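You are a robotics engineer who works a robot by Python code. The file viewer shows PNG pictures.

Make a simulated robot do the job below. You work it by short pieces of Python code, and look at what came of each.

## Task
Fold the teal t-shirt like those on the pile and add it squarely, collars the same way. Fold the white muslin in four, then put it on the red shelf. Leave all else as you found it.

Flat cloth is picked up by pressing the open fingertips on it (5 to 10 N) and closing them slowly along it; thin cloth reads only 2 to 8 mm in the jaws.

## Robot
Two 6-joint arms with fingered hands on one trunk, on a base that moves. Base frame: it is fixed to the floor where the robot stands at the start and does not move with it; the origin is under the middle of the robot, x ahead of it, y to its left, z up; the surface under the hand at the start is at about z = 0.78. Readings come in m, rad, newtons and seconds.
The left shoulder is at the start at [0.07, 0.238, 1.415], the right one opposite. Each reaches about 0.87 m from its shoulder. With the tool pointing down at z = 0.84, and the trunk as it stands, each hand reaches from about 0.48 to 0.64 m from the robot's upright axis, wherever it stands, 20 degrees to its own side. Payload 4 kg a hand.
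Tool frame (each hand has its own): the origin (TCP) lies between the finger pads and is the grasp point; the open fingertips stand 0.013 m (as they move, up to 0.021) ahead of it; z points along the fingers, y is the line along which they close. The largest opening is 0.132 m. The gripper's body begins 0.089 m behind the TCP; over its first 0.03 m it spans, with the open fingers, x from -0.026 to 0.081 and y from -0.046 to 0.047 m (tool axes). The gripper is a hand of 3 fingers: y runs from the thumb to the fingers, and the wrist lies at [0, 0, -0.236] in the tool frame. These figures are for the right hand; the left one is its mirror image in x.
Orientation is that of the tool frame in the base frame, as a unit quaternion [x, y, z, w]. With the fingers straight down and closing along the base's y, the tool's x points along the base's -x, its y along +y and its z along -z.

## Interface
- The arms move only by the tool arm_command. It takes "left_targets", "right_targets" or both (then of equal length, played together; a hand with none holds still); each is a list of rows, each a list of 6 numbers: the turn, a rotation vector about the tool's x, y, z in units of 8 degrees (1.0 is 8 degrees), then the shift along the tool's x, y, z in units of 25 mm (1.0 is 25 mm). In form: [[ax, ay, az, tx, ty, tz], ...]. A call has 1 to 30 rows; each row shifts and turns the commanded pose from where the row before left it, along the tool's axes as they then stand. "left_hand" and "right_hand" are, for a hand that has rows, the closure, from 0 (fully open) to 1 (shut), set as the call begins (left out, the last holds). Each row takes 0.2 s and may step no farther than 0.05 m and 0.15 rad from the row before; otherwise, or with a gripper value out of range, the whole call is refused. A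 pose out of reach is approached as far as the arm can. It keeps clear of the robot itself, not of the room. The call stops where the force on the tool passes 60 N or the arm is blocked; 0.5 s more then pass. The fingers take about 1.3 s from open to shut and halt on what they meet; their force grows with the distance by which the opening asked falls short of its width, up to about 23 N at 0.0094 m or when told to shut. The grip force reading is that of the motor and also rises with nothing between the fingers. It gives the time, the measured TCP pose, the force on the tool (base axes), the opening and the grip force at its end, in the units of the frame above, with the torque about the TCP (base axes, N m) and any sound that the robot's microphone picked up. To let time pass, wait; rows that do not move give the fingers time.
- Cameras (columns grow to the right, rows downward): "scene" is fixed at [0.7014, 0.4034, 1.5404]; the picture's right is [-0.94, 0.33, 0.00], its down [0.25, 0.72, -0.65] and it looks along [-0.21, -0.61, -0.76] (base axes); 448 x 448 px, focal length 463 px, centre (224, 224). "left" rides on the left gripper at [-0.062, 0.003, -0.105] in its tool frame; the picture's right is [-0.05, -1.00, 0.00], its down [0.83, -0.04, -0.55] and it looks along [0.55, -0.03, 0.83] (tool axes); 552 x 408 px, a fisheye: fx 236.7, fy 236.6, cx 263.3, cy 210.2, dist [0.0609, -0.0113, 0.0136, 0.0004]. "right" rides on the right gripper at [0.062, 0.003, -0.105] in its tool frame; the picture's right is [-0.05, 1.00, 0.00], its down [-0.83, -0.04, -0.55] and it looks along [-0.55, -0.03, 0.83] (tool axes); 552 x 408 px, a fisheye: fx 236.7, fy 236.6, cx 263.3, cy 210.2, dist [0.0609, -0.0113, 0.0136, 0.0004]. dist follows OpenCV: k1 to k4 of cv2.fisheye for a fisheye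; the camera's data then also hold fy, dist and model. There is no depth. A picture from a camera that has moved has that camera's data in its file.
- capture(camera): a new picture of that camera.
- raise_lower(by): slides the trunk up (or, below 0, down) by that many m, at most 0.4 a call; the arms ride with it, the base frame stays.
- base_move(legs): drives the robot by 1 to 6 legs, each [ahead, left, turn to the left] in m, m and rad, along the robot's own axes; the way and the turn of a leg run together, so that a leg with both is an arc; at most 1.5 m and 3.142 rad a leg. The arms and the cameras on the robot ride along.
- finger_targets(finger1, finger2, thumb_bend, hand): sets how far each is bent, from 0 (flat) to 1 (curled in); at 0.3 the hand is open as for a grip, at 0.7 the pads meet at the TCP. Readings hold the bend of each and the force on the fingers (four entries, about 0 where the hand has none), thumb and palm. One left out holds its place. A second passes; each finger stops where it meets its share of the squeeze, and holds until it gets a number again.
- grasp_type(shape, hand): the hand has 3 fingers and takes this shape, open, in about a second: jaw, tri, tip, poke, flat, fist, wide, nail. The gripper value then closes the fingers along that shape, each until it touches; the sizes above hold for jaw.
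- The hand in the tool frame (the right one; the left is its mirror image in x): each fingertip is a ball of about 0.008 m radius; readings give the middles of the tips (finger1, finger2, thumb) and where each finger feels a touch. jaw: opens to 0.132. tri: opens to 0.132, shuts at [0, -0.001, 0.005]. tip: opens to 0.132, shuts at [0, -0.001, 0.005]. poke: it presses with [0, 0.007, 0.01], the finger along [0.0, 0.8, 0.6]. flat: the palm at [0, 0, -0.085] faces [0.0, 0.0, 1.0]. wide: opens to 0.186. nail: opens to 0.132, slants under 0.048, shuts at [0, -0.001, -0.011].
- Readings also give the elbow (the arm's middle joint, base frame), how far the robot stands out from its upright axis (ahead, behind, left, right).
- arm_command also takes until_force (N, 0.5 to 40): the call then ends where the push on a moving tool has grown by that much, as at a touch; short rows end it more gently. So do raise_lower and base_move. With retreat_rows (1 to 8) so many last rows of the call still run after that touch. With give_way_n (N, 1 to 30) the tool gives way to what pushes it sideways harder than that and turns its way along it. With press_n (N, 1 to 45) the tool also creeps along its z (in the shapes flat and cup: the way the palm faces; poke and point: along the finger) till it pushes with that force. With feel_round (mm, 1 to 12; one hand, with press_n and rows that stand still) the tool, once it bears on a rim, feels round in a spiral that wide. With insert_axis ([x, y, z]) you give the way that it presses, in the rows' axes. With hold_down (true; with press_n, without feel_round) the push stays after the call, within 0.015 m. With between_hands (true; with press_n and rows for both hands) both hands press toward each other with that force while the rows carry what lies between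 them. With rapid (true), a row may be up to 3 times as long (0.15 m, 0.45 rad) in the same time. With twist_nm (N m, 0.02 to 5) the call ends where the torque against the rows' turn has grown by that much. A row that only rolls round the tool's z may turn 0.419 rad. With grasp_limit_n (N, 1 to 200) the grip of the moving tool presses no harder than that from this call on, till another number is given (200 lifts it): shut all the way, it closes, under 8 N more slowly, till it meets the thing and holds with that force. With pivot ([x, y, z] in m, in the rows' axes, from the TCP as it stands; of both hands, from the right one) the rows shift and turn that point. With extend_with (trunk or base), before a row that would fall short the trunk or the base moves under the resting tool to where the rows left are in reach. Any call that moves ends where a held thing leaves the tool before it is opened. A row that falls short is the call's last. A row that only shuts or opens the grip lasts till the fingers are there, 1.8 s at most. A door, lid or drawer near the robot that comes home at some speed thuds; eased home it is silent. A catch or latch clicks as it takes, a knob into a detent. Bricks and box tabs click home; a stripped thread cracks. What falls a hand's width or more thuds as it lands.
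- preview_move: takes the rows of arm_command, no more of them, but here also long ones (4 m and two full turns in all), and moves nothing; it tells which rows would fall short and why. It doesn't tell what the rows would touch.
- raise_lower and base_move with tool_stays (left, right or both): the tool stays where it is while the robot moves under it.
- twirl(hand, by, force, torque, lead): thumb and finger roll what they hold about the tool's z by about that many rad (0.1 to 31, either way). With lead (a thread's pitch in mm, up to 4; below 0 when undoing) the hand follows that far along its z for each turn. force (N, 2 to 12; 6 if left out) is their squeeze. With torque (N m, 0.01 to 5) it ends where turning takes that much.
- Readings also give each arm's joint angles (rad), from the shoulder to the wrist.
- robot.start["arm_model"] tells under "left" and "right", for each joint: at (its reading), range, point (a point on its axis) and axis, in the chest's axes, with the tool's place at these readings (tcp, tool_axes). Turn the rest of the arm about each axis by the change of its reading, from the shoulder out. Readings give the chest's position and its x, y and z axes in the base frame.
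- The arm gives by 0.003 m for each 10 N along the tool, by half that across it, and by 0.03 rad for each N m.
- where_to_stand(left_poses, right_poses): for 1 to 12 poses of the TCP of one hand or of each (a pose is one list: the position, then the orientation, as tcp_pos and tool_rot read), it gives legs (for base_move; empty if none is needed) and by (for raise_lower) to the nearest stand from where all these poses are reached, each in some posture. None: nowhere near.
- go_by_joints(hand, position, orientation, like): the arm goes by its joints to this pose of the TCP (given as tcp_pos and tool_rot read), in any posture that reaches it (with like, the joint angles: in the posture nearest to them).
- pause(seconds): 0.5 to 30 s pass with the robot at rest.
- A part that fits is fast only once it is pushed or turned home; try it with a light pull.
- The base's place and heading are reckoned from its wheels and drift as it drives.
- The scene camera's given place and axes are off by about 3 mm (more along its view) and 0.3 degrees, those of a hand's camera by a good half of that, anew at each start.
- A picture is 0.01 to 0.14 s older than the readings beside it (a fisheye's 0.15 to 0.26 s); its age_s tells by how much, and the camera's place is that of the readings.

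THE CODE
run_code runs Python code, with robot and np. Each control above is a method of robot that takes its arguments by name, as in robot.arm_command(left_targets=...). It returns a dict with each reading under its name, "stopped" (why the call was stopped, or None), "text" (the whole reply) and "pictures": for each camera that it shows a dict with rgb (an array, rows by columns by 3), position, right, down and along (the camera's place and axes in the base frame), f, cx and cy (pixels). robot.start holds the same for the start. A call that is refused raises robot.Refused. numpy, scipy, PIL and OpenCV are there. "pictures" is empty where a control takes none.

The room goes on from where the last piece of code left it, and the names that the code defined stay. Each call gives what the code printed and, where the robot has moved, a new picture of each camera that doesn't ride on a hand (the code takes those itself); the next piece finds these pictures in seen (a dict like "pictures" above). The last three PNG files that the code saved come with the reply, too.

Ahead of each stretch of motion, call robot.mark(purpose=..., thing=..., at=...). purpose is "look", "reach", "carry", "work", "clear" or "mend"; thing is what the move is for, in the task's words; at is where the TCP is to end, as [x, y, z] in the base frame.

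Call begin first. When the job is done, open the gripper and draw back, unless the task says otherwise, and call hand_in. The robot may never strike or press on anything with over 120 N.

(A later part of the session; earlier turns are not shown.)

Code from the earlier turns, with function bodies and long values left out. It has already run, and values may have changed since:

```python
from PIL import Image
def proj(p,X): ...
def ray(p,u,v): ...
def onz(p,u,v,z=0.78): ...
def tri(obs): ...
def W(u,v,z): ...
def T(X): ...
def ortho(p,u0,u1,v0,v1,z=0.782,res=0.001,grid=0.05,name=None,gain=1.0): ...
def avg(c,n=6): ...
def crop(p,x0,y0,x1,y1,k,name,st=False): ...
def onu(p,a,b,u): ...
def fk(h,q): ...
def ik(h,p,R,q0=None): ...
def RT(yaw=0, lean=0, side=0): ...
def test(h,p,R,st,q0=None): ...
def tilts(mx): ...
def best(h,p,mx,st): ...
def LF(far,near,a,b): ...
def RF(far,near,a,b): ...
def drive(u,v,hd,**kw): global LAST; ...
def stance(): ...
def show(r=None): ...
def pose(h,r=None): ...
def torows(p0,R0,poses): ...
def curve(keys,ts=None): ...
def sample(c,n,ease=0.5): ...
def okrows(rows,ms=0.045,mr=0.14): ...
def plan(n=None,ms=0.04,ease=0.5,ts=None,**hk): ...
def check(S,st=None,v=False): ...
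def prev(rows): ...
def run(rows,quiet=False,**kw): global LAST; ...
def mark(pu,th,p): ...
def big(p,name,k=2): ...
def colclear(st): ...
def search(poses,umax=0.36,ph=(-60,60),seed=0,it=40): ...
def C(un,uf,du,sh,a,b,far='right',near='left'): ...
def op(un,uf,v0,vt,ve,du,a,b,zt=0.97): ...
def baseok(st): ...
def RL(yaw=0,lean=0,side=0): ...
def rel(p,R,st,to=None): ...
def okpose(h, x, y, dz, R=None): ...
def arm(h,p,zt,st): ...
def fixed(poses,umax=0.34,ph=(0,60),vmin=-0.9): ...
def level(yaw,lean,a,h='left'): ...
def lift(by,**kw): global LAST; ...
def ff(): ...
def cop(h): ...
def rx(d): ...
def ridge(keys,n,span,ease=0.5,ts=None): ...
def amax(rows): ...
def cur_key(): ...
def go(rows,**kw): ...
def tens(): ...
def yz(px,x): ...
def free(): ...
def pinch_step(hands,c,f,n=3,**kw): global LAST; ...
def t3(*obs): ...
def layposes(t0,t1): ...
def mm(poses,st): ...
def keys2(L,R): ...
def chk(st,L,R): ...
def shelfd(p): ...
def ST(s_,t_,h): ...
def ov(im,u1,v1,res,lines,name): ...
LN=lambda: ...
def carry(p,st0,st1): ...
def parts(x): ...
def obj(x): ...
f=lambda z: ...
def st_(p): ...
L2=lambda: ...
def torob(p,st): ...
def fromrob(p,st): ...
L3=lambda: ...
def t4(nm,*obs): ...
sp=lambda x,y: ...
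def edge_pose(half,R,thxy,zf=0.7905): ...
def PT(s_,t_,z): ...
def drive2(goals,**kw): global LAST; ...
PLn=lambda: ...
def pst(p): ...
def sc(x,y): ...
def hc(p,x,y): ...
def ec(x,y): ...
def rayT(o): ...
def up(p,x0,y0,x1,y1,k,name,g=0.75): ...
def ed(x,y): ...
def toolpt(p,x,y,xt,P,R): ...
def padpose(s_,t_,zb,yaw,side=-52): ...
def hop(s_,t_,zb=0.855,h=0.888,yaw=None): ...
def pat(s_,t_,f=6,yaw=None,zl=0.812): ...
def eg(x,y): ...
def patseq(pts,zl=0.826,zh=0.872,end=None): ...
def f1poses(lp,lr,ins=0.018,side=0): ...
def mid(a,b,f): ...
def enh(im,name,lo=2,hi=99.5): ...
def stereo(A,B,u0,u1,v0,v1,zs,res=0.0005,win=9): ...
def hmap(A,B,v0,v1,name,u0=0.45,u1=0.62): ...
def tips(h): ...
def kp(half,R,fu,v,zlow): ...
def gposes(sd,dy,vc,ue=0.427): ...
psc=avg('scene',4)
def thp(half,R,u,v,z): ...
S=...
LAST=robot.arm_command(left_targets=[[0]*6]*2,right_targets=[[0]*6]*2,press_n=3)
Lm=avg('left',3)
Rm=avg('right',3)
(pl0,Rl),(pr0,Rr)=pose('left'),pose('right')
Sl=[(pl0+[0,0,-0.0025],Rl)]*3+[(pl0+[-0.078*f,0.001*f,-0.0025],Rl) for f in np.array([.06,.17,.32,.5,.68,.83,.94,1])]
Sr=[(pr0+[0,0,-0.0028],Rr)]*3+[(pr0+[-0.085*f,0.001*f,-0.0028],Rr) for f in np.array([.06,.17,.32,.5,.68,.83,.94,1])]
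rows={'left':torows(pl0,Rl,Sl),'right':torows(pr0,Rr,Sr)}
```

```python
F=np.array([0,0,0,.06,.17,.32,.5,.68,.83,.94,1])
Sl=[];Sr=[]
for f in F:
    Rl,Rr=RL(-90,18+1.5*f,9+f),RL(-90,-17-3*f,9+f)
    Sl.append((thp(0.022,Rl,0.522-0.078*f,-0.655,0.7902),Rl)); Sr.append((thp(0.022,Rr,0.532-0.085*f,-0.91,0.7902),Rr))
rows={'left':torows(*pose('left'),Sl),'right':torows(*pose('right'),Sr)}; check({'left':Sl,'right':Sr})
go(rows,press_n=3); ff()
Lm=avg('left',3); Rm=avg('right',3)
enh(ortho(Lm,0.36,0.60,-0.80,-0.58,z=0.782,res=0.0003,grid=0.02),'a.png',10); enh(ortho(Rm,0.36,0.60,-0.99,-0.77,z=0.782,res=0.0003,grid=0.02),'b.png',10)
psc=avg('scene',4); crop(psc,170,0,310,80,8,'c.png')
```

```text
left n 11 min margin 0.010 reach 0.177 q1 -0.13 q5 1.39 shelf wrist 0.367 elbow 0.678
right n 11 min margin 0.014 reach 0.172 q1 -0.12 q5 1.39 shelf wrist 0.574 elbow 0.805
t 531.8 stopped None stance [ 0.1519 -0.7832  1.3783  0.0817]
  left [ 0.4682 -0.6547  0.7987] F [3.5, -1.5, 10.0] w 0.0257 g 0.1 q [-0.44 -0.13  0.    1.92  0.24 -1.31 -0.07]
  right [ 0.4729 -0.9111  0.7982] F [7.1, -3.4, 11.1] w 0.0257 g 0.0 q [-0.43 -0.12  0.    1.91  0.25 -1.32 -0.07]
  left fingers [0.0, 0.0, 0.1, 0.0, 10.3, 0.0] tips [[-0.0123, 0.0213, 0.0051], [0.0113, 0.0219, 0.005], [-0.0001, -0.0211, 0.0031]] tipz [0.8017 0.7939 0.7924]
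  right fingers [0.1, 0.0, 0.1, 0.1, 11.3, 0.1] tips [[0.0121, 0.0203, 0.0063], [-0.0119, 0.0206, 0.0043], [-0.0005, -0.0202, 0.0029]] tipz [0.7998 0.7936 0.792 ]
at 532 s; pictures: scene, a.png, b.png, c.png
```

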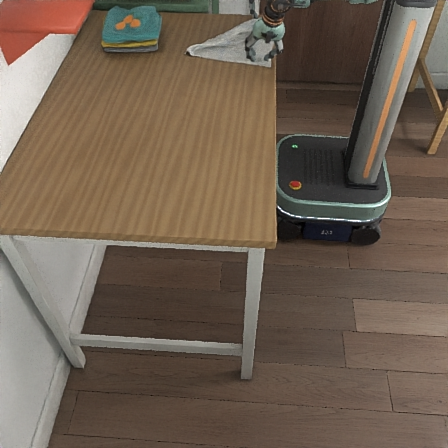

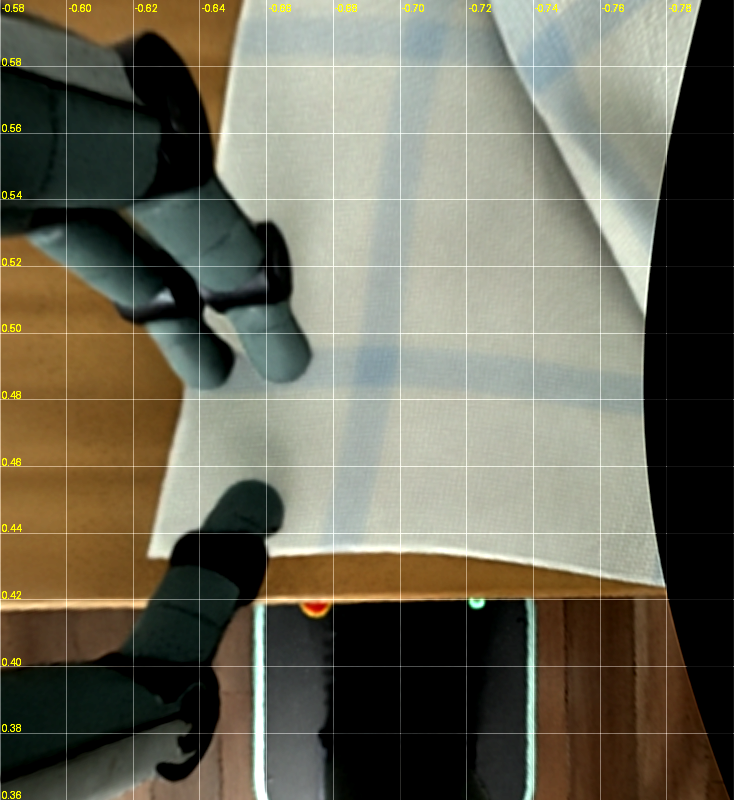

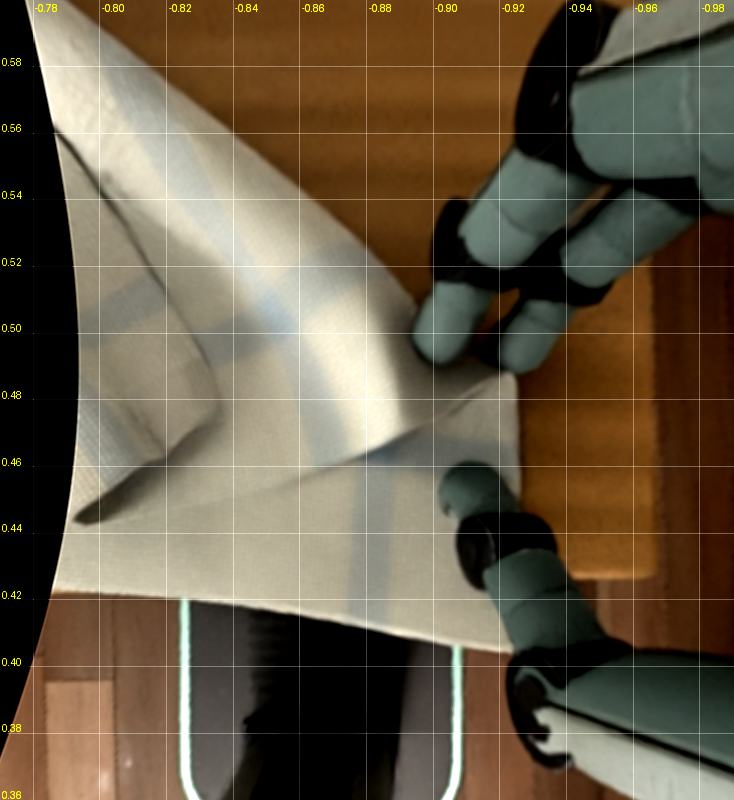

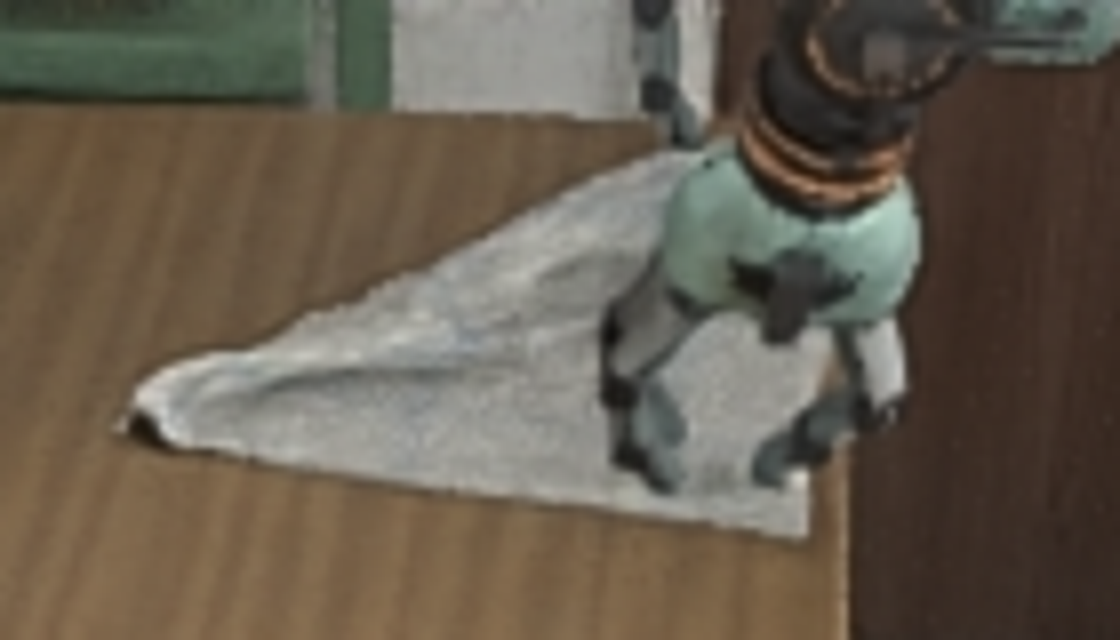

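```python
def fip(R,u,v,z,x=0.0113,half=0.0219): return np.array([u,v,z])-R@np.array([x,half,0.005])
pl0,Rl0=pose('left'); f0=pl0+Rl0@np.array([0.0113,0.0219,0.005]); print(f0)
Rr=pose('right')[1]; Rl=RL(-90,21,-2)
Sl=[(fip(RL(-90,20,4),f0[0],f0[1]-0.001,0.7935),RL(-90,20,4)),(fip(Rl,f0[0],f0[1]-0.003,0.792),Rl),(fip(Rl,f0[0],f0[1]-0.003,0.7912),Rl)]
rows={'left':torows(pl0,Rl0,Sl)}; check({'left':Sl}); go(rows); ff()
```

```text
[ 0.4906 -0.6443  0.7939]
left n 3 min margin 0.013 reach 0.197 q1 -0.12 q5 1.58 shelf wrist 0.394 elbow 0.707
t 533.0 stopped None stance [ 0.1518 -0.7832  1.3781  0.0817]
  left [ 0.4664 -0.655   0.7979] F [0.8, -0.5, 2.2] w 0.0248 g 0.1 q [-0.3  -0.1   0.    1.82  0.26 -1.57 -0.04]
  right [ 0.4733 -0.9112  0.7993] F [7.0, -4.7, 13.4] w 0.0257 g 0.1 q [-0.43 -0.12  0.    1.91  0.25 -1.32 -0.07]
  left fingers [0.0, 2.2, 0.0, 0.0, 0.0, 0.1] tips [[-0.0115, 0.0149, 0.0029], [0.0123, 0.0149, 0.0026], [0.0003, -0.0177, 0.0027]] tipz [0.7987 0.7907 0.7958]
  right fingers [0.0, 0.1, 0.0, 0.1, 13.4, 0.1] tips [[0.0121, 0.0203, 0.0063], [-0.0119, 0.0206, 0.0043], [-0.0002, -0.0219, 0.0043]] tipz [0.8009 0.7946 0.7917]
at 533 s; pictures: scene
```

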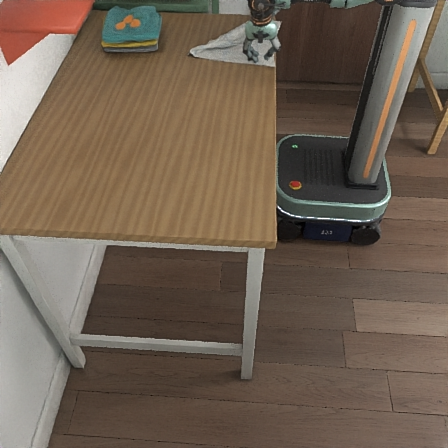

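```python
Lm=avg('left',3); Rm=avg('right',3); ff()
enh(ortho(Lm,0.36,0.60,-0.80,-0.58,z=0.782,res=0.0003,grid=0.02),'a.png',10); big(Lm,'b.png')
P,R=pose('left'); print([P+R@np.array(t) for t in LAST['left_fingertips']])
```

```text
left fingers [0.0, 2.2, 0.0, 0.0, 0.0, 0.1] tips [[-0.0115, 0.0149, 0.0029], [0.0123, 0.0149, 0.0026], [0.0003, -0.0177, 0.0027]] tipz [0.7987 0.7907 0.7958]
  right fingers [0.0, 0.1, 0.0, 0.1, 13.4, 0.1] tips [[0.0121, 0.0203, 0.0063], [-0.0119, 0.0206, 0.0043], [-0.0002, -0.0219, 0.0043]] tipz [0.8009 0.7946 0.7917]
[array([ 0.4812, -0.667 ,  0.7987]), array([ 0.4813, -0.6446,  0.7907]), array([ 0.4486, -0.6554,  0.7958])]
at 533 s; pictures: a.png, b.png
```

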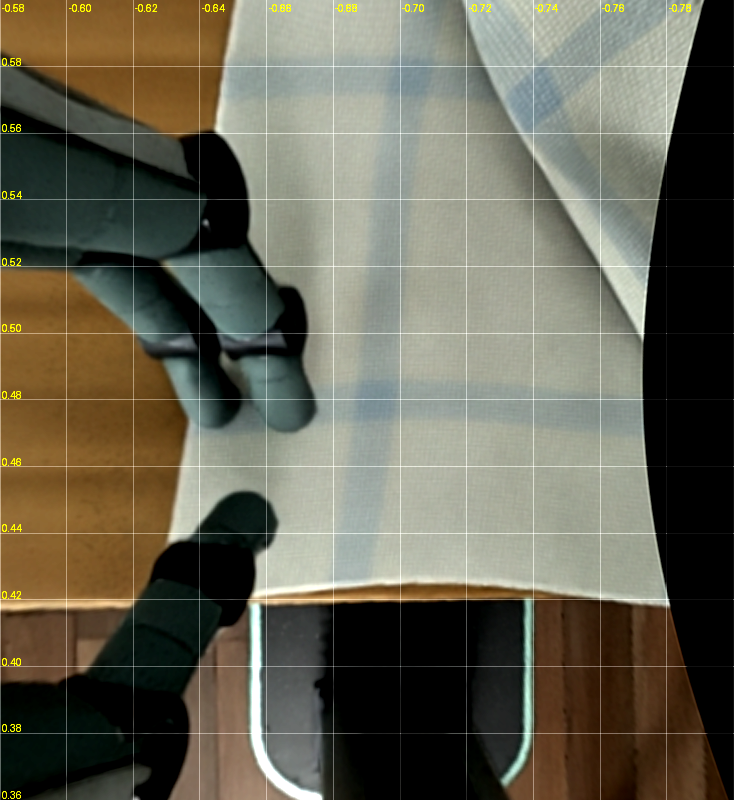

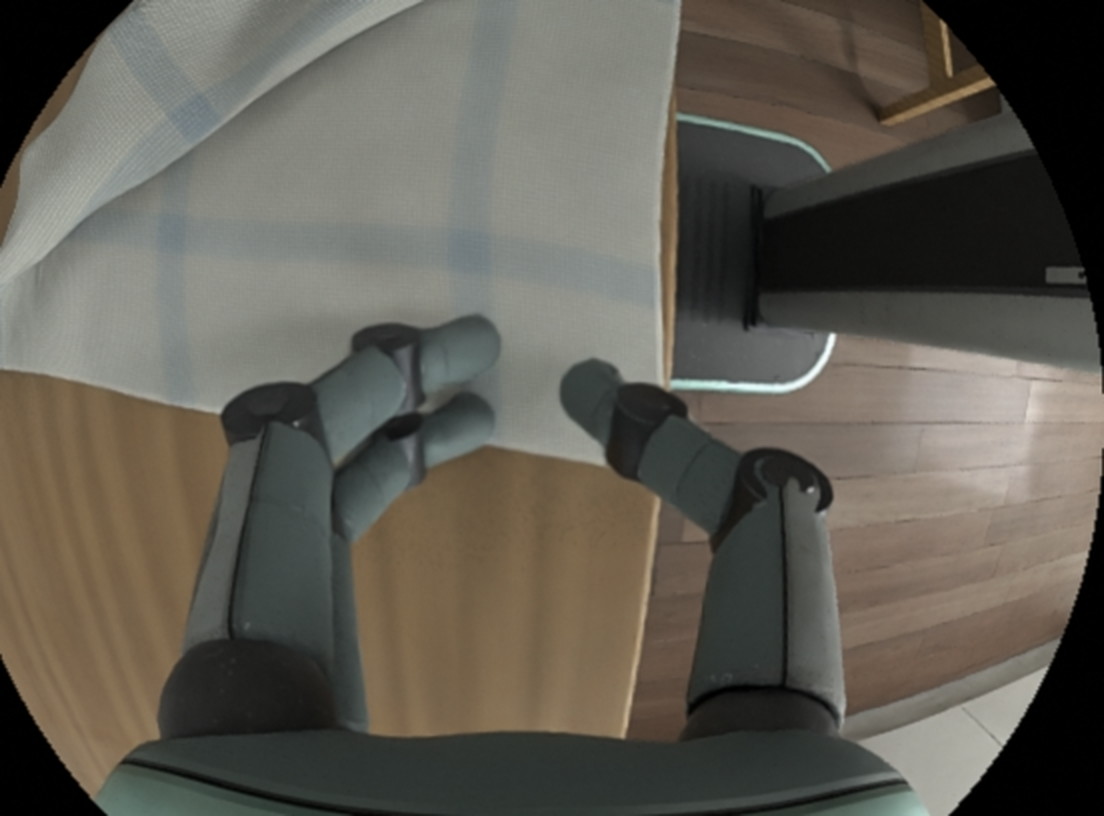

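```python
(pl0,Rl),(pr0,Rr)=pose('left'),pose('right')
F=[.15,.4,.68,.9,1,1]
Sl=[(pl0+[-0.036*f,0,-0.0008],Rl) for f in F]; Sr=[(pr0+[-0.012*f,0,-0.0005],Rr) for f in F]
rows={'left':torows(pl0,Rl,Sl),'right':torows(pr0,Rr,Sr)}; check({'left':Sl,'right':Sr})
go(rows); ff()
Lm=avg('left',3); Rm=avg('right',3)
enh(ortho(Lm,0.36,0.60,-0.80,-0.58,z=0.782,res=0.0003,grid=0.02),'a.png',10); enh(ortho(Rm,0.36,0.60,-0.99,-0.77,z=0.782,res=0.0003,grid=0.02),'b.png',10)
psc=avg('scene',4); crop(psc,170,0,310,80,8,'c.png')
```

```text
left n 6 min margin 0.014 reach 0.199 q1 -0.12 q5 1.57 shelf wrist 0.402 elbow 0.714
right n 6 min margin 0.012 reach 0.219 q1 -0.12 q5 1.32 shelf wrist 0.638 elbow 0.877
t 534.9 stopped None stance [ 0.1519 -0.7832  1.3781  0.0817]
  left [ 0.4321 -0.6549  0.799 ] F [2.7, -1.5, 7.4] w 0.026 g 0.1 q [-0.41 -0.12  0.    1.91  0.25 -1.54 -0.07]
  right [ 0.4602 -0.911   0.7984] F [7.0, -2.8, 11.3] w 0.0273 g 0.1 q [-0.47 -0.13  0.    1.93  0.25 -1.31 -0.08]
  left fingers [0.0, 7.7, 0.0, 0.0, 0.0, 0.0] tips [[-0.0119, 0.0209, 0.0046], [0.0118, 0.0171, 0.0044], [0.0002, -0.0221, 0.004]] tipz [0.7984 0.7904 0.7956]
  right fingers [0.0, 0.0, 0.0, 0.1, 11.5, 0.1] tips [[0.0121, 0.0203, 0.0063], [-0.0119, 0.0206, 0.0043], [-0.0005, -0.0228, 0.0037]] tipz [0.8    0.7938 0.7911]
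at 535 s; pictures: scene, a.png, b.png, c.png
```

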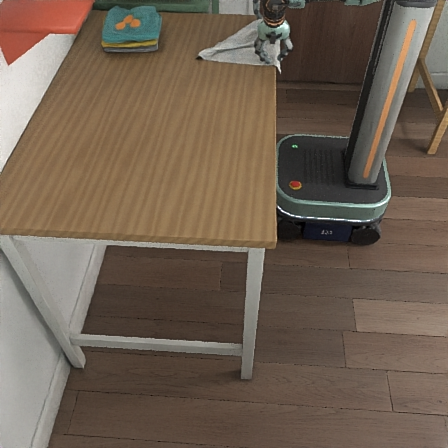

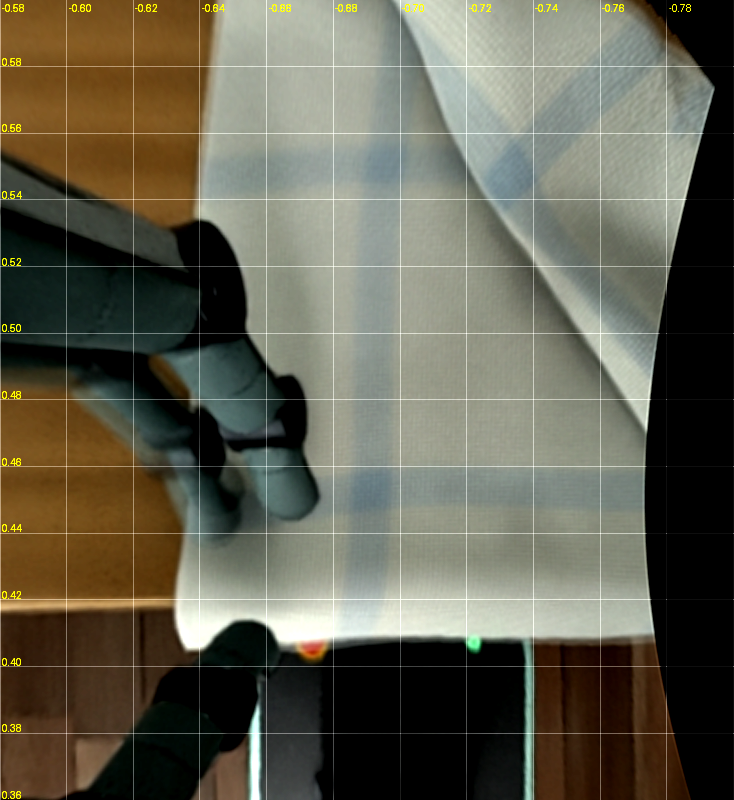

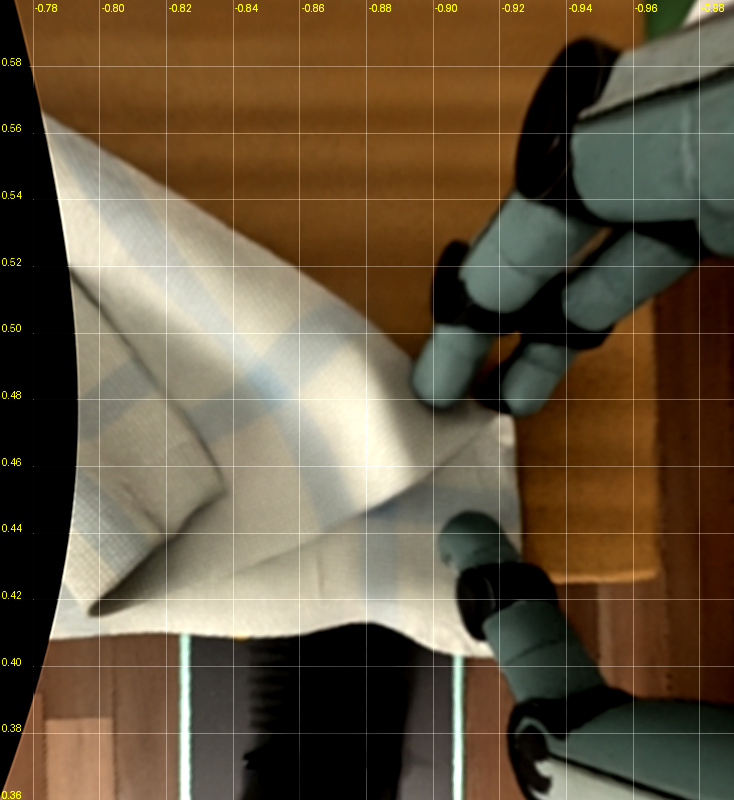

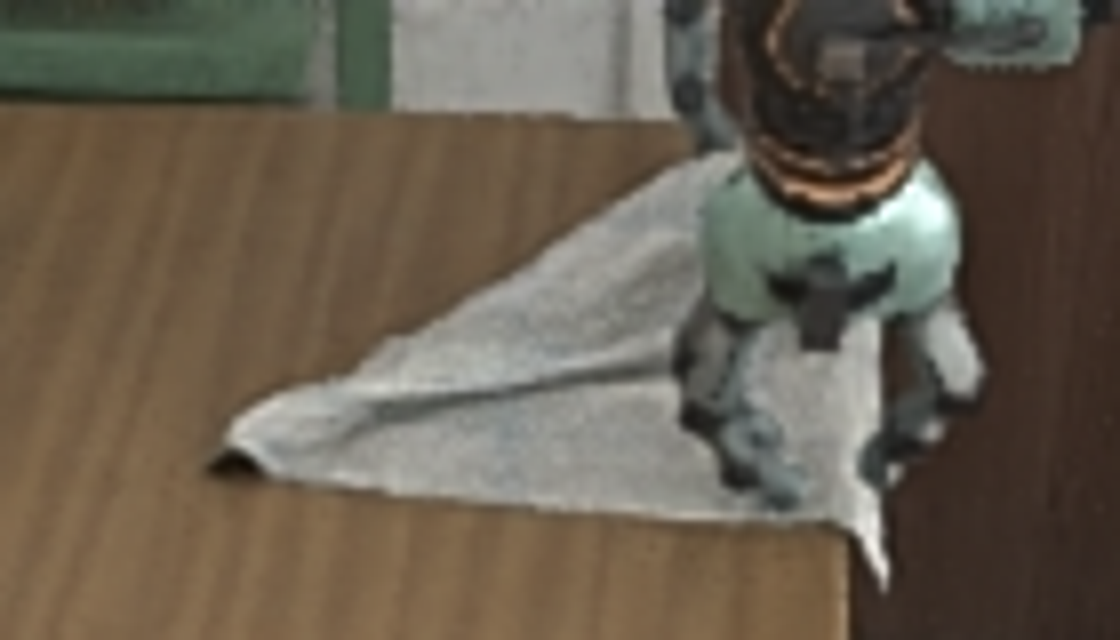

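```python
mark('mend','white muslin',(0.36,-0.925,0.775))
lift(0.08)
drive(-0.095,-0.780,0)
GL=lambda s=55,d=24:RL(-90-d,0,s); GR=lambda s=55,d=24:RL(-90+d,0,s)
pl0,Rl=pose('left'); pr0,Rr=pose('right')
rows,S=plan(ms=0.035,left=[((0.365,-0.632,0.775),GL())],right=[((0.37,-0.926,0.775),GR())]); check(S); prev(rows)
psc=avg('scene',4); crop(psc,170,0,310,80,8,'c.png')
```

```text
t 536.9 stopped None stance [ 0.1518 -0.7832  1.4587  0.0817]
  left [ 0.4302 -0.6549  0.8752] F [0.1, 0.1, -0.3] w 0.0276 g 0.0 q [-0.4  -0.11  0.    1.89  0.25 -1.54 -0.06]
  right [ 0.457  -0.9108  0.8727] F [2.6, -1.8, -0.2] w 0.0254 g 0.0 q [-0.47 -0.12  0.    1.91  0.26 -1.29 -0.08]
t 539.2 stopped None stance [-0.0912 -0.773   1.4587  0.3109]
  left [ 0.181  -0.649   0.8759] F [-0.2, -0.2, -0.3] w 0.0276 g 0.1 q [-0.4  -0.11  0.    1.89  0.25 -1.54 -0.06]
  right [ 0.2105 -0.9043  0.8734] F [2.5, -2.0, 0.0] w 0.0254 g 0.0 q [-0.47 -0.12  0.    1.92  0.26 -1.29 -0.08]
left n 10 min margin 0.009 reach 0.050 q1 -0.14 q5 1.46 shelf wrist 0.682 elbow 0.904
right n 10 min margin 0.020 reach 0.049 q1 -0.09 q5 1.23 shelf wrist 0.835 elbow 1.018
every row is in reach
left fingertips at the last pose, as now bent (base frame): [[0.092, -0.745, 0.788], [0.11, -0.729, 0.788], [0.084, -0.718, 0.754]]
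right fingertips at the last pose, as now bent (base frame): [[-0.003, -0.985, 0.787], [-0.003, -1.009, 0.788], [-0.029, -0.997, 0.753]]
at 539 s; pictures: scene, c.png
```

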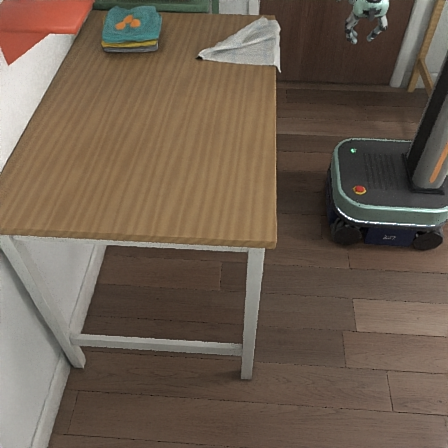

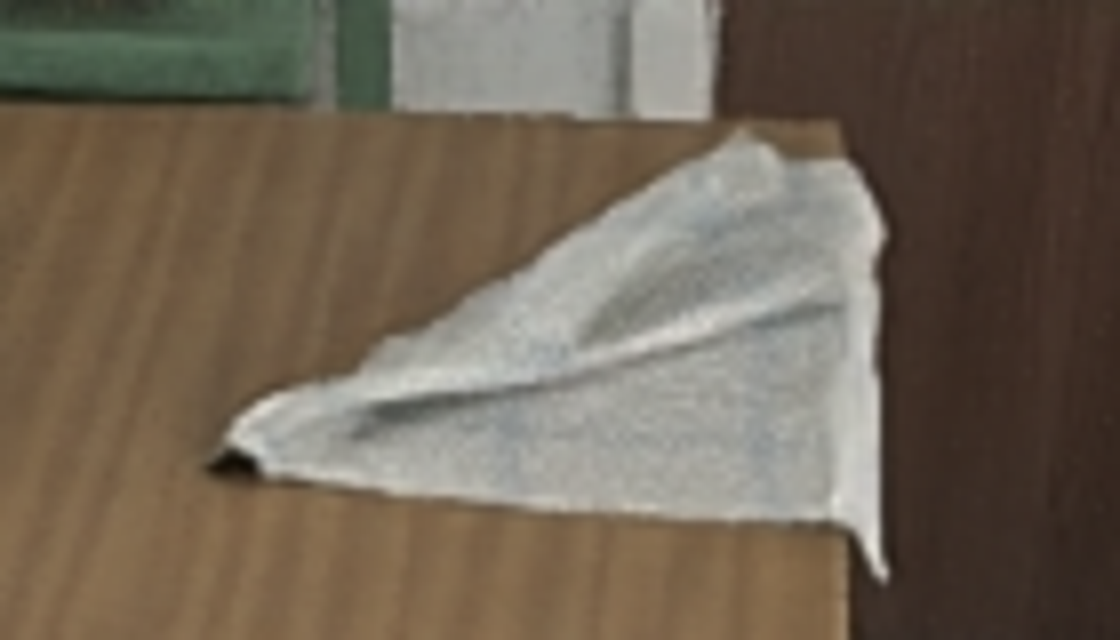

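```python
rows,S=plan(ms=0.03,left=[((0.32,-0.625,0.815),GL(48,22)),((0.365,-0.630,0.77),GL(58,25))],right=[((0.33,-0.925,0.815),GR(48,22)),((0.37,-0.924,0.77),GR(58,23))]); check(S); n=len(rows['left']); print(n)
go({h:r[:n-4] for h,r in rows.items()},left_hand=0.5,right_hand=0.5)
La=avg('left',5); Ra=avg('right',5)
go({h:r[n-4:] for h,r in rows.items()}); ff()
Lb=avg('left',5); Rb=avg('right',5)
big(Lb,'a.png'); big(Rb,'b.png')
Image.fromarray(np.hstack([La['rgb'],Ra['rgb']])).resize((2208,816),Image.LANCZOS).save('c.png')
```

```text
left n 11 min margin 0.005 reach 0.037 q1 -0.15 q5 1.48 shelf wrist 0.688 elbow 0.892
right n 11 min margin 0.018 reach 0.037 q1 -0.10 q5 1.24 shelf wrist 0.838 elbow 1.010
11
t 541.2 stopped None stance [-0.0911 -0.773   1.4587  0.3109]
  left [ 0.2869 -0.6258  0.8346] F [-0.1, 0.4, 0.2] w 0.0654 g 0.0 q [-0.45 -0.1   0.    1.66  0.34 -0.62 -0.62]
  right [ 0.306  -0.9242  0.8312] F [2.7, -1.8, -0.7] w 0.0654 g 0.1 q [-0.41 -0.09  0.    1.6   0.4  -0.57 -0.67]
t 542.9 stopped None stance [-0.0911 -0.773   1.4587  0.3109]
  left [ 0.3661 -0.6305  0.7691] F [-0.1, 0.2, -0.6] w 0.0654 g 0.0 q [-0.09 -0.01  0.    0.89  1.95 -0.4  -2.24]
  right [ 0.3714 -0.9238  0.7685] F [3.1, -1.2, -0.8] w 0.0654 g 0.1 q [-0.09 -0.02  0.    0.88  2.04 -0.36 -2.3 ]
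  left fingers [0.1, 0.0, 0.1, 0.1, 0.1, 0.0] tips [[-0.0114, 0.0408, 0.0044], [0.012, 0.0413, 0.0053], [0.0001, -0.0419, 0.004]] tipz [0.8013 0.8011 0.7316]
  right fingers [0.0, 0.0, 0.0, 0.0, 0.0, 0.0] tips [[0.0119, 0.0414, 0.0063], [-0.0123, 0.0412, 0.0048], [0.0003, -0.0421, 0.004]] tipz [0.8002 0.8007 0.7308]
at 543 s; pictures: scene, a.png, b.png
```

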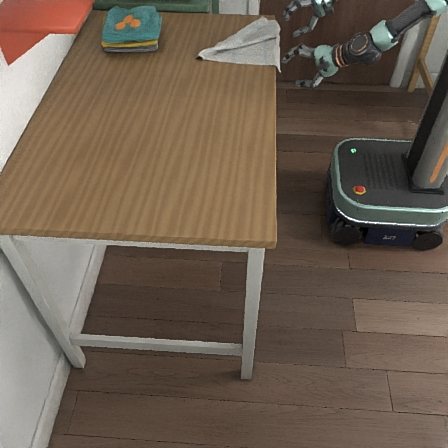

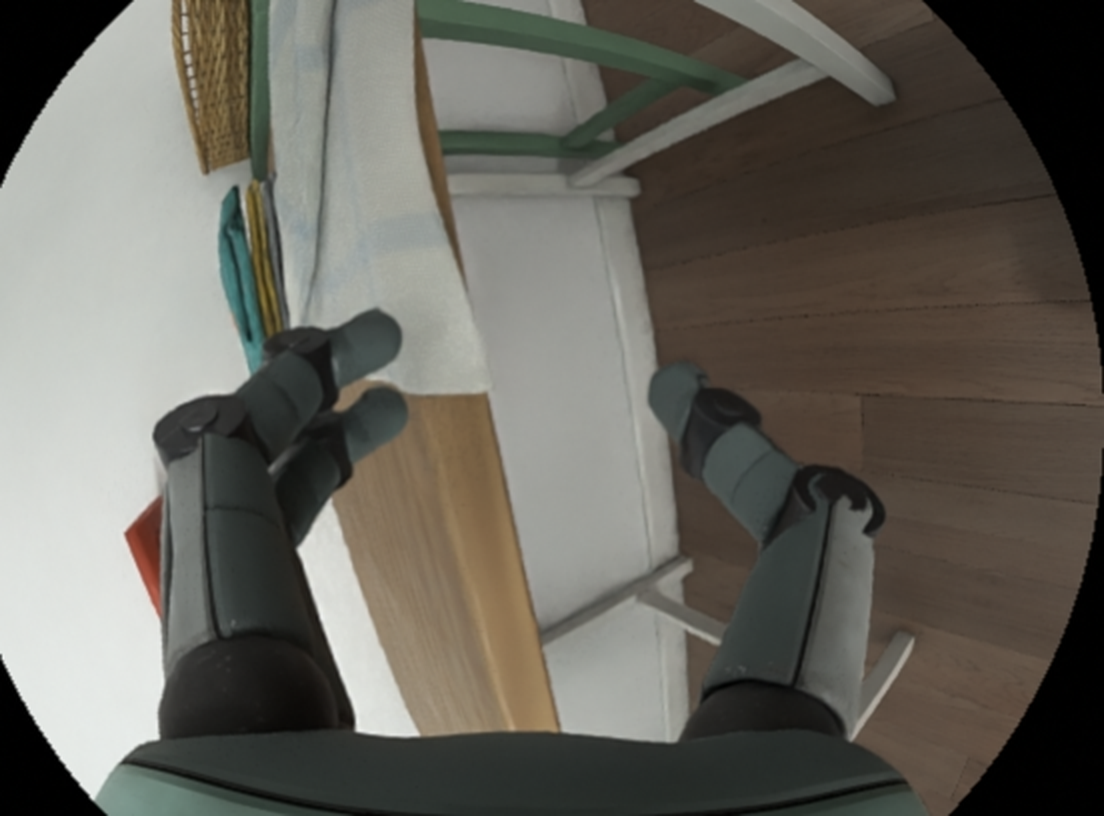

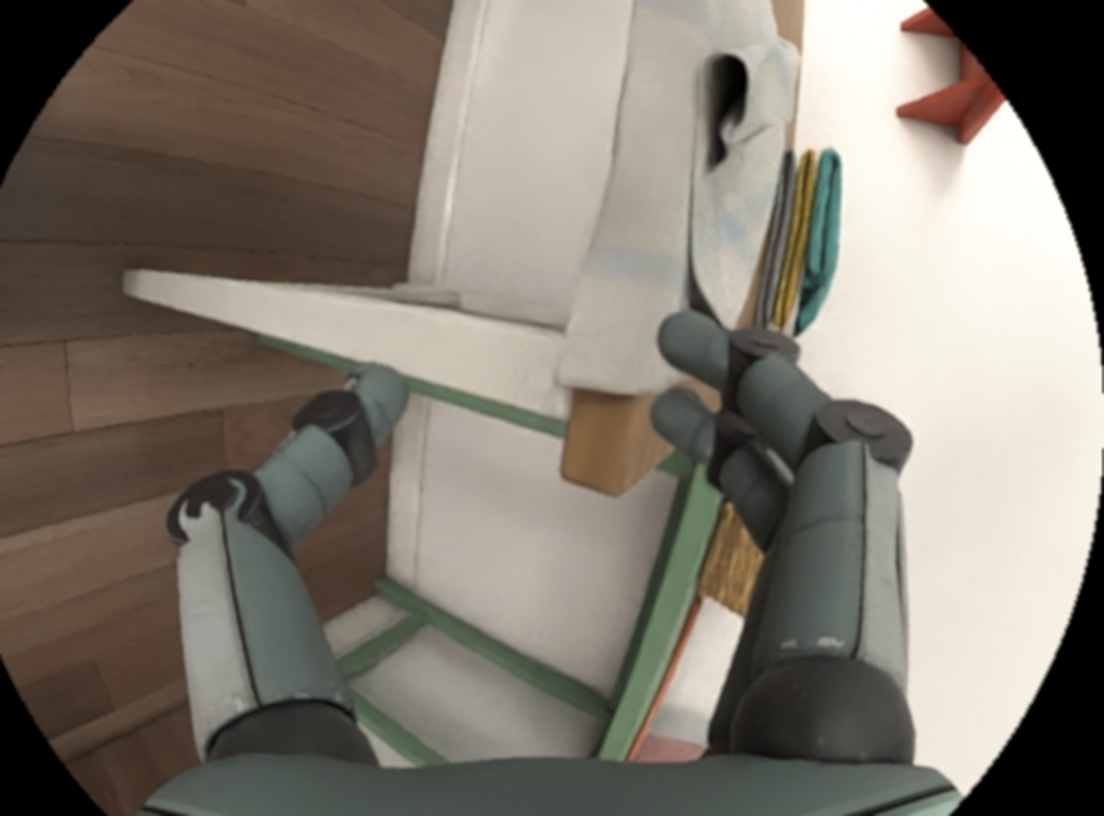

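```python
big(La,'a.png'); big(Ra,'b.png')
```

```text
at 543 s; pictures: a.png, b.png
```

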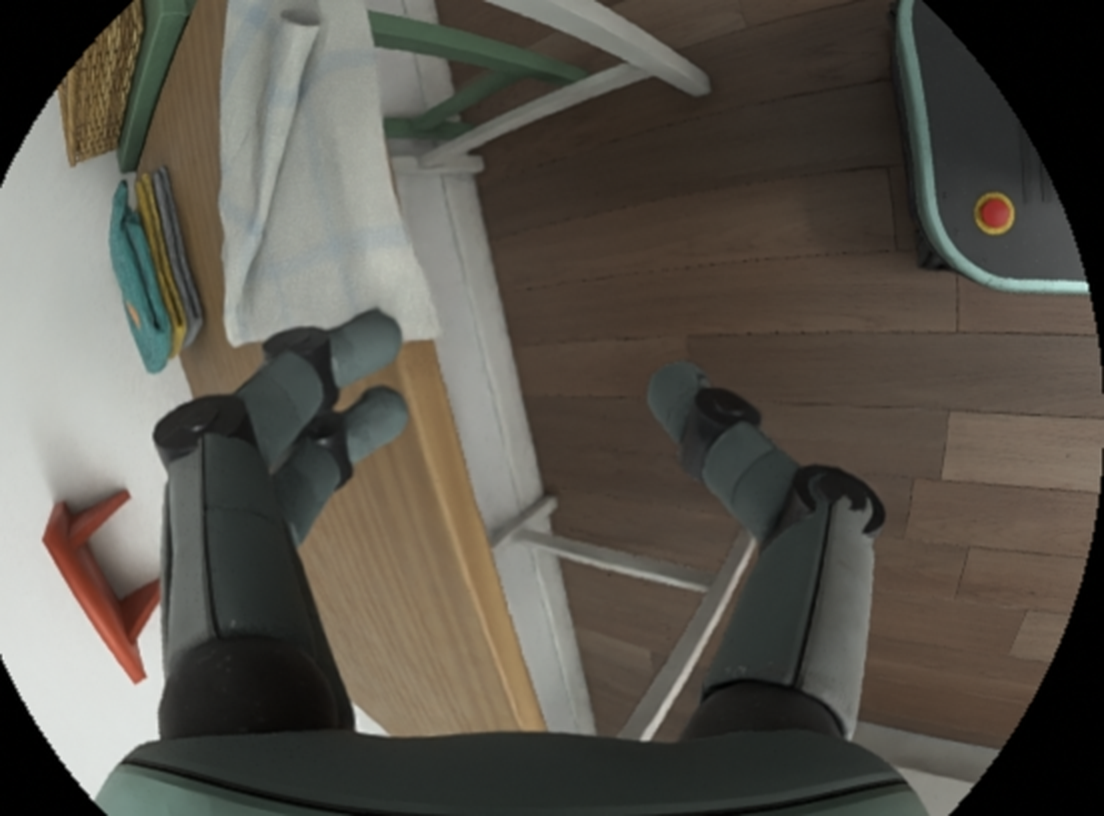

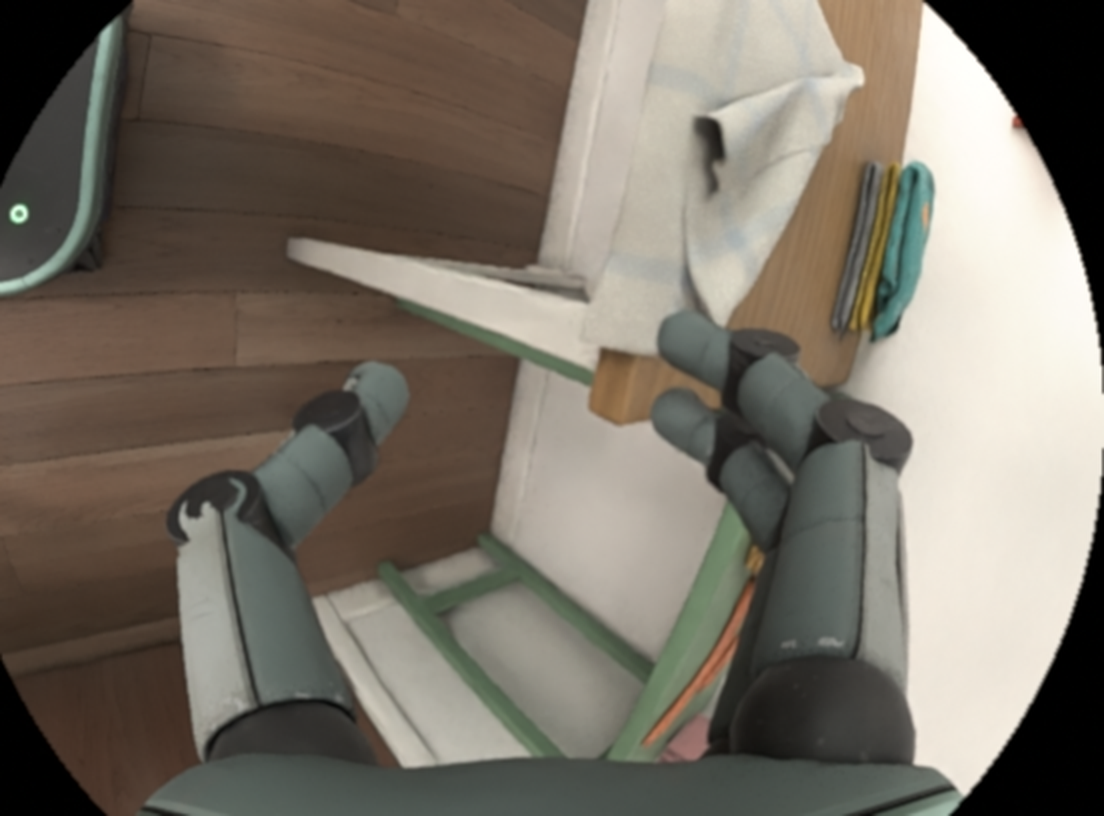

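```python
print('NL'); t3(hc(La,439,336),hc(Lb,489,391))
print('L edge at stripe'); t3(hc(La,402,218),hc(Lb,442,228))
print('NR'); t3(hc(Ra,582,340),hc(Rb,559,383))
print('R edge at stripe'); t3(hc(Ra,607,263),hc(Rb,587,262))
print('table corner top'); t3(hc(Ra,620,424),hc(Rb,615,495))
print('table corner bottom'); t3(hc(Ra,590,408),hc(Rb,561,476))
print('leg foot'); t3(hc(Ra,288,248),hc(Rb,125,283))
for xy in ((440,393),(470,560),(505,725)): print('L top edge',T(onz(*hc(Lb,*xy),z=0.78)))
for xy in ((490,396),(520,550),(558,728)): print('L bottom edge',T(onz(*hc(Lb,*xy),z=0.755)))
for xy in ((565,425),(565,335)): print('leg',onu(*hc(Rb,*xy),0.445))
```

```text
NL
[ 0.41   -0.6267  0.7588] [0. 0.]
L edge at stripe
[ 0.4201 -0.6911  0.7594] [0.0034 0.0034]
NR
[ 0.4076 -0.9251  0.7585] [0.0007 0.0007]
R edge at stripe
[ 0.4152 -0.8834  0.7573] [0.0003 0.0003]
table corner top
[ 0.4291 -0.9649  0.78  ] [0.0007 0.0007]
table corner bottom
[ 0.4313 -0.9652  0.7557] [0.0012 0.0012]
leg foot
[ 0.4717 -0.9334 -0.0933] [0.001 0.001]
L top edge [ 0.4009 -0.6314  0.78  ]
L top edge [ 0.4098 -0.5681  0.78  ]
L top edge [ 0.4251 -0.4658  0.78  ]
L bottom edge [ 0.4182 -0.6235  0.755 ]
L bottom edge [ 0.4191 -0.5584  0.755 ]
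L bottom edge [ 0.4198 -0.4494  0.755 ]
leg [ 0.445  -0.9491  0.7467]
leg [ 0.445  -0.9116  0.7392]
at 543 s; pictures: none, as the robot has not moved
```

```python
def fm(half,R,u,v,z): return np.array([u,v,z])-R@np.array([0,half,0.005])
A_,B_=GL(58,25),GR(58,23)
st=stance().copy()
for zt in (1.4587,1.43,1.41):
    st[2]=zt
    P=[('left',fm(0.041,A_,0.445,-0.661,0.790),A_),('right',fm(0.041,B_,0.451,-0.894,0.790),B_),('left',thp(0.008,A_,0.42,-0.643,0.792),A_),('left',np.array([0.42,-0.643,1.09]),GL(72,22)),('left',np.array([0.42,-0.643,1.09]),GL(80,22)),('left',np.array([0.61,-0.643,0.915]),GL(50,22))]
    print(zt,[round(float(arm(h,p,R[:,2],st)['m']),3) for h,p,R in P],[round(float(arm(h,p,R[:,2],st)['q5']),2) for h,p,R in P])
print(thp(0,A_,0,0,0),P[0][1]+A_@np.array([0,-0.042,0.004]),P[1][1]+B_@np.array([0,-0.042,0.004]))
```

```text
1.4587 [-0.004, -0.005, 0.035, 0.007, 0.014, 0.019] [0.45, 0.45, 0.34, 0.63, 0.48, 0.48]
1.43 [0.022, 0.021, 0.055, 0.003, 0.01, 0.037] [0.35, 0.33, 0.36, 0.71, 0.53, 0.59]
1.41 [0.04, 0.039, 0.05, 0.0, 0.007, 0.045] [0.34, 0.31, 0.38, 0.77, 0.58, 0.66]
[-0.0031  0.0014  0.0021] [ 0.4044 -0.6421  0.7201] [ 0.4097 -0.9115  0.7201]
at 543 s; pictures: none, as the robot has not moved
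```

```python
mark('mend','white muslin',fm(0.041,B_,0.451,-0.894,0.790))
lift(-0.025,tool_stays='both')
rows,S=plan(ms=0.02,left=[(fm(0.041,A_,0.415,-0.658,0.806),A_),(fm(0.041,A_,0.434,-0.661,0.800),A_),(fm(0.041,A_,0.435,-0.661,0.7935),A_)],right=[(fm(0.041,B_,0.422,-0.898,0.806),B_),(fm(0.041,B_,0.442,-0.897,0.800),B_),(fm(0.041,B_,0.443,-0.897,0.7935),B_)]); check(S)
go(rows); ff()
Lb=avg('left',3); Rb=avg('right',3); big(Lb,'a.png'); big(Rb,'b.png')
```

```text
t 544.1 stopped None stance [-0.0911 -0.773   1.4338  0.3109]
  left [ 0.3664 -0.6307  0.769 ] F [0.4, -0.2, -0.3] w 0.0654 g 0.0 q [-0.16 -0.02  0.    1.07  1.7  -0.37 -1.98]
  right [ 0.3716 -0.9237  0.7689] F [3.3, -1.6, -1.1] w 0.0654 g 0.0 q [-0.17 -0.02  0.    1.08  1.73 -0.33 -1.98]
left n 4 min margin 0.026 reach 0.034 q1 -0.06 q5 0.35 shelf wrist 0.658 elbow 0.859
right n 4 min margin 0.025 reach 0.033 q1 -0.04 q5 0.33 shelf wrist 0.797 elbow 0.974
t 545.4 stopped None stance [-0.0911 -0.773   1.4338  0.3109]
  left [ 0.4111 -0.6497  0.7618] F [0.1, -0.2, -0.4] w 0.0654 g 0.0 q [-0.   -0.05  0.    0.87  1.79 -0.36 -2.1 ]
  right [ 0.419  -0.9074  0.7609] F [2.7, -1.8, -1.2] w 0.0654 g 0.1 q [ 0.01 -0.05  0.    0.85  1.89 -0.32 -2.16]
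  left fingers [0.0, 0.0, 0.0, 0.1, 0.1, 0.0] tips [[-0.0114, 0.0408, 0.0044], [0.012, 0.0413, 0.0053], [0.0001, -0.0419, 0.004]] tipz [0.7941 0.794  0.7241]
  right fingers [0.0, 0.0, 0.0, 0.1, 0.0, 0.0] tips [[0.0119, 0.0414, 0.0063], [-0.0123, 0.0412, 0.0048], [0.0003, -0.0421, 0.004]] tipz [0.7928 0.7934 0.723 ]
at 545 s; pictures: scene, a.png, b.png
```

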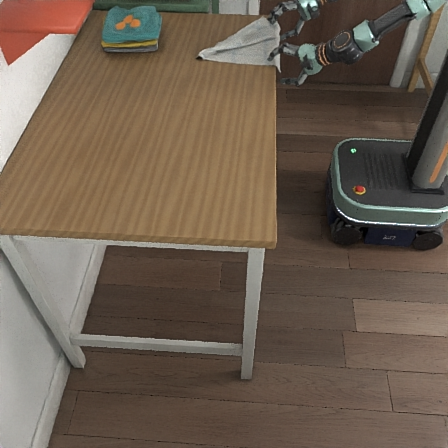

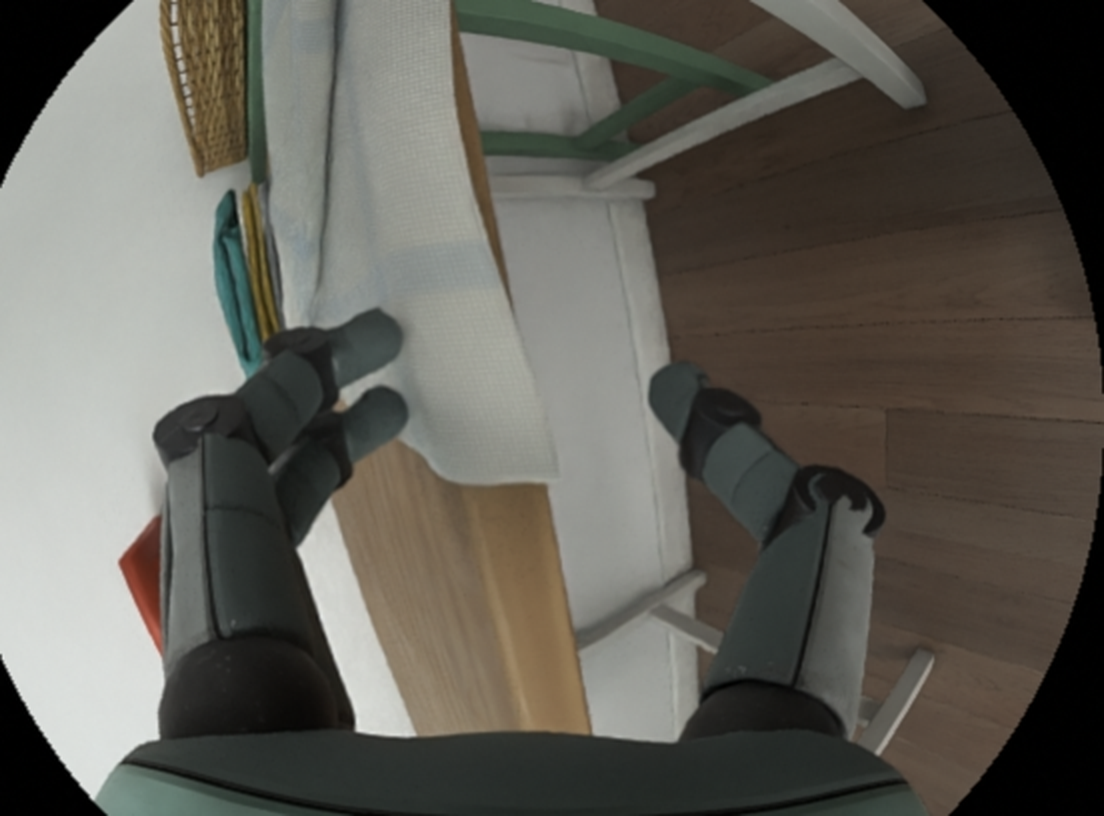

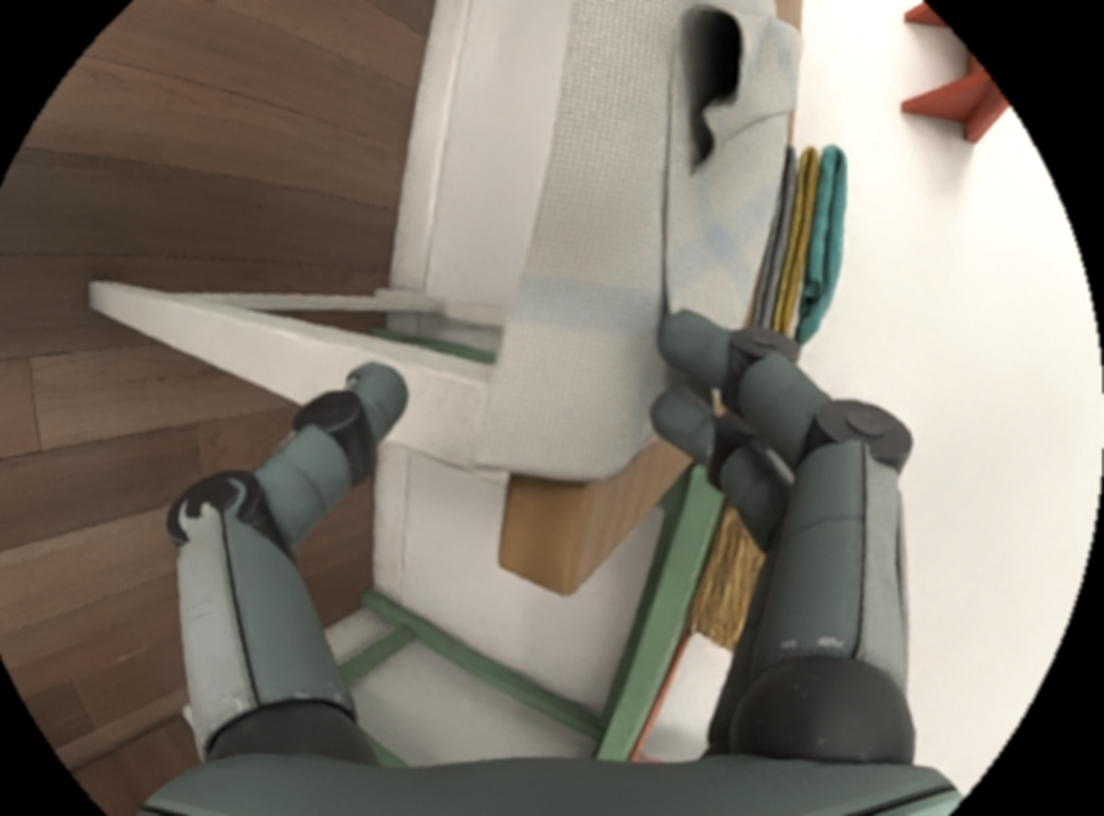

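```python
Sl=[(fm(0.041,A_,0.435+d,-0.661,z),A_) for d,z in ((0,0.7905),(0,0.7888),(0.003,0.7888),(0.008,0.7888),(0.012,0.7888))]
Sr=[(fm(0.041,B_,0.443+d,-0.897,z),B_) for d,z in ((0,0.791),(0,0.7895),(0.003,0.7895),(0.007,0.7895),(0.010,0.7895))]
rows={'left':torows(*pose('left'),Sl),'right':torows(*pose('right'),Sr)}
go(rows); ff()
Lc=avg('left',3); Rc=avg('right',3); big(Lc,'a.png'); big(Rc,'b.png'); psc=avg('scene',4); crop(psc,240,0,340,100,8,'c.png')
```

```text
t 546.9 stopped None stance [-0.0911 -0.773   1.4338  0.3109]
  left [ 0.4235 -0.6497  0.7567] F [-0.1, 0.1, 0.5] w 0.0663 g 0.1 q [ 0.06 -0.05  0.    0.77  1.89 -0.36 -2.19]
  right [ 0.4292 -0.907   0.7577] F [2.9, -1.3, -0.9] w 0.0654 g 0.0 q [ 0.05 -0.05  0.    0.79  1.97 -0.32 -2.25]
  left fingers [0.0, 0.1, 0.1, 0.0, 0.0, 0.1] tips [[-0.0114, 0.0408, 0.0044], [0.0117, 0.0414, 0.0055], [0.0001, -0.0419, 0.004]] tipz [0.789  0.7889 0.719 ]
  right fingers [0.0, 0.0, 0.0, 0.0, 0.0, 0.0] tips [[0.0119, 0.0414, 0.0063], [-0.0123, 0.0412, 0.0048], [0.0003, -0.0421, 0.004]] tipz [0.7894 0.7902 0.7199]
at 547 s; pictures: scene, a.png, b.png, c.png
```

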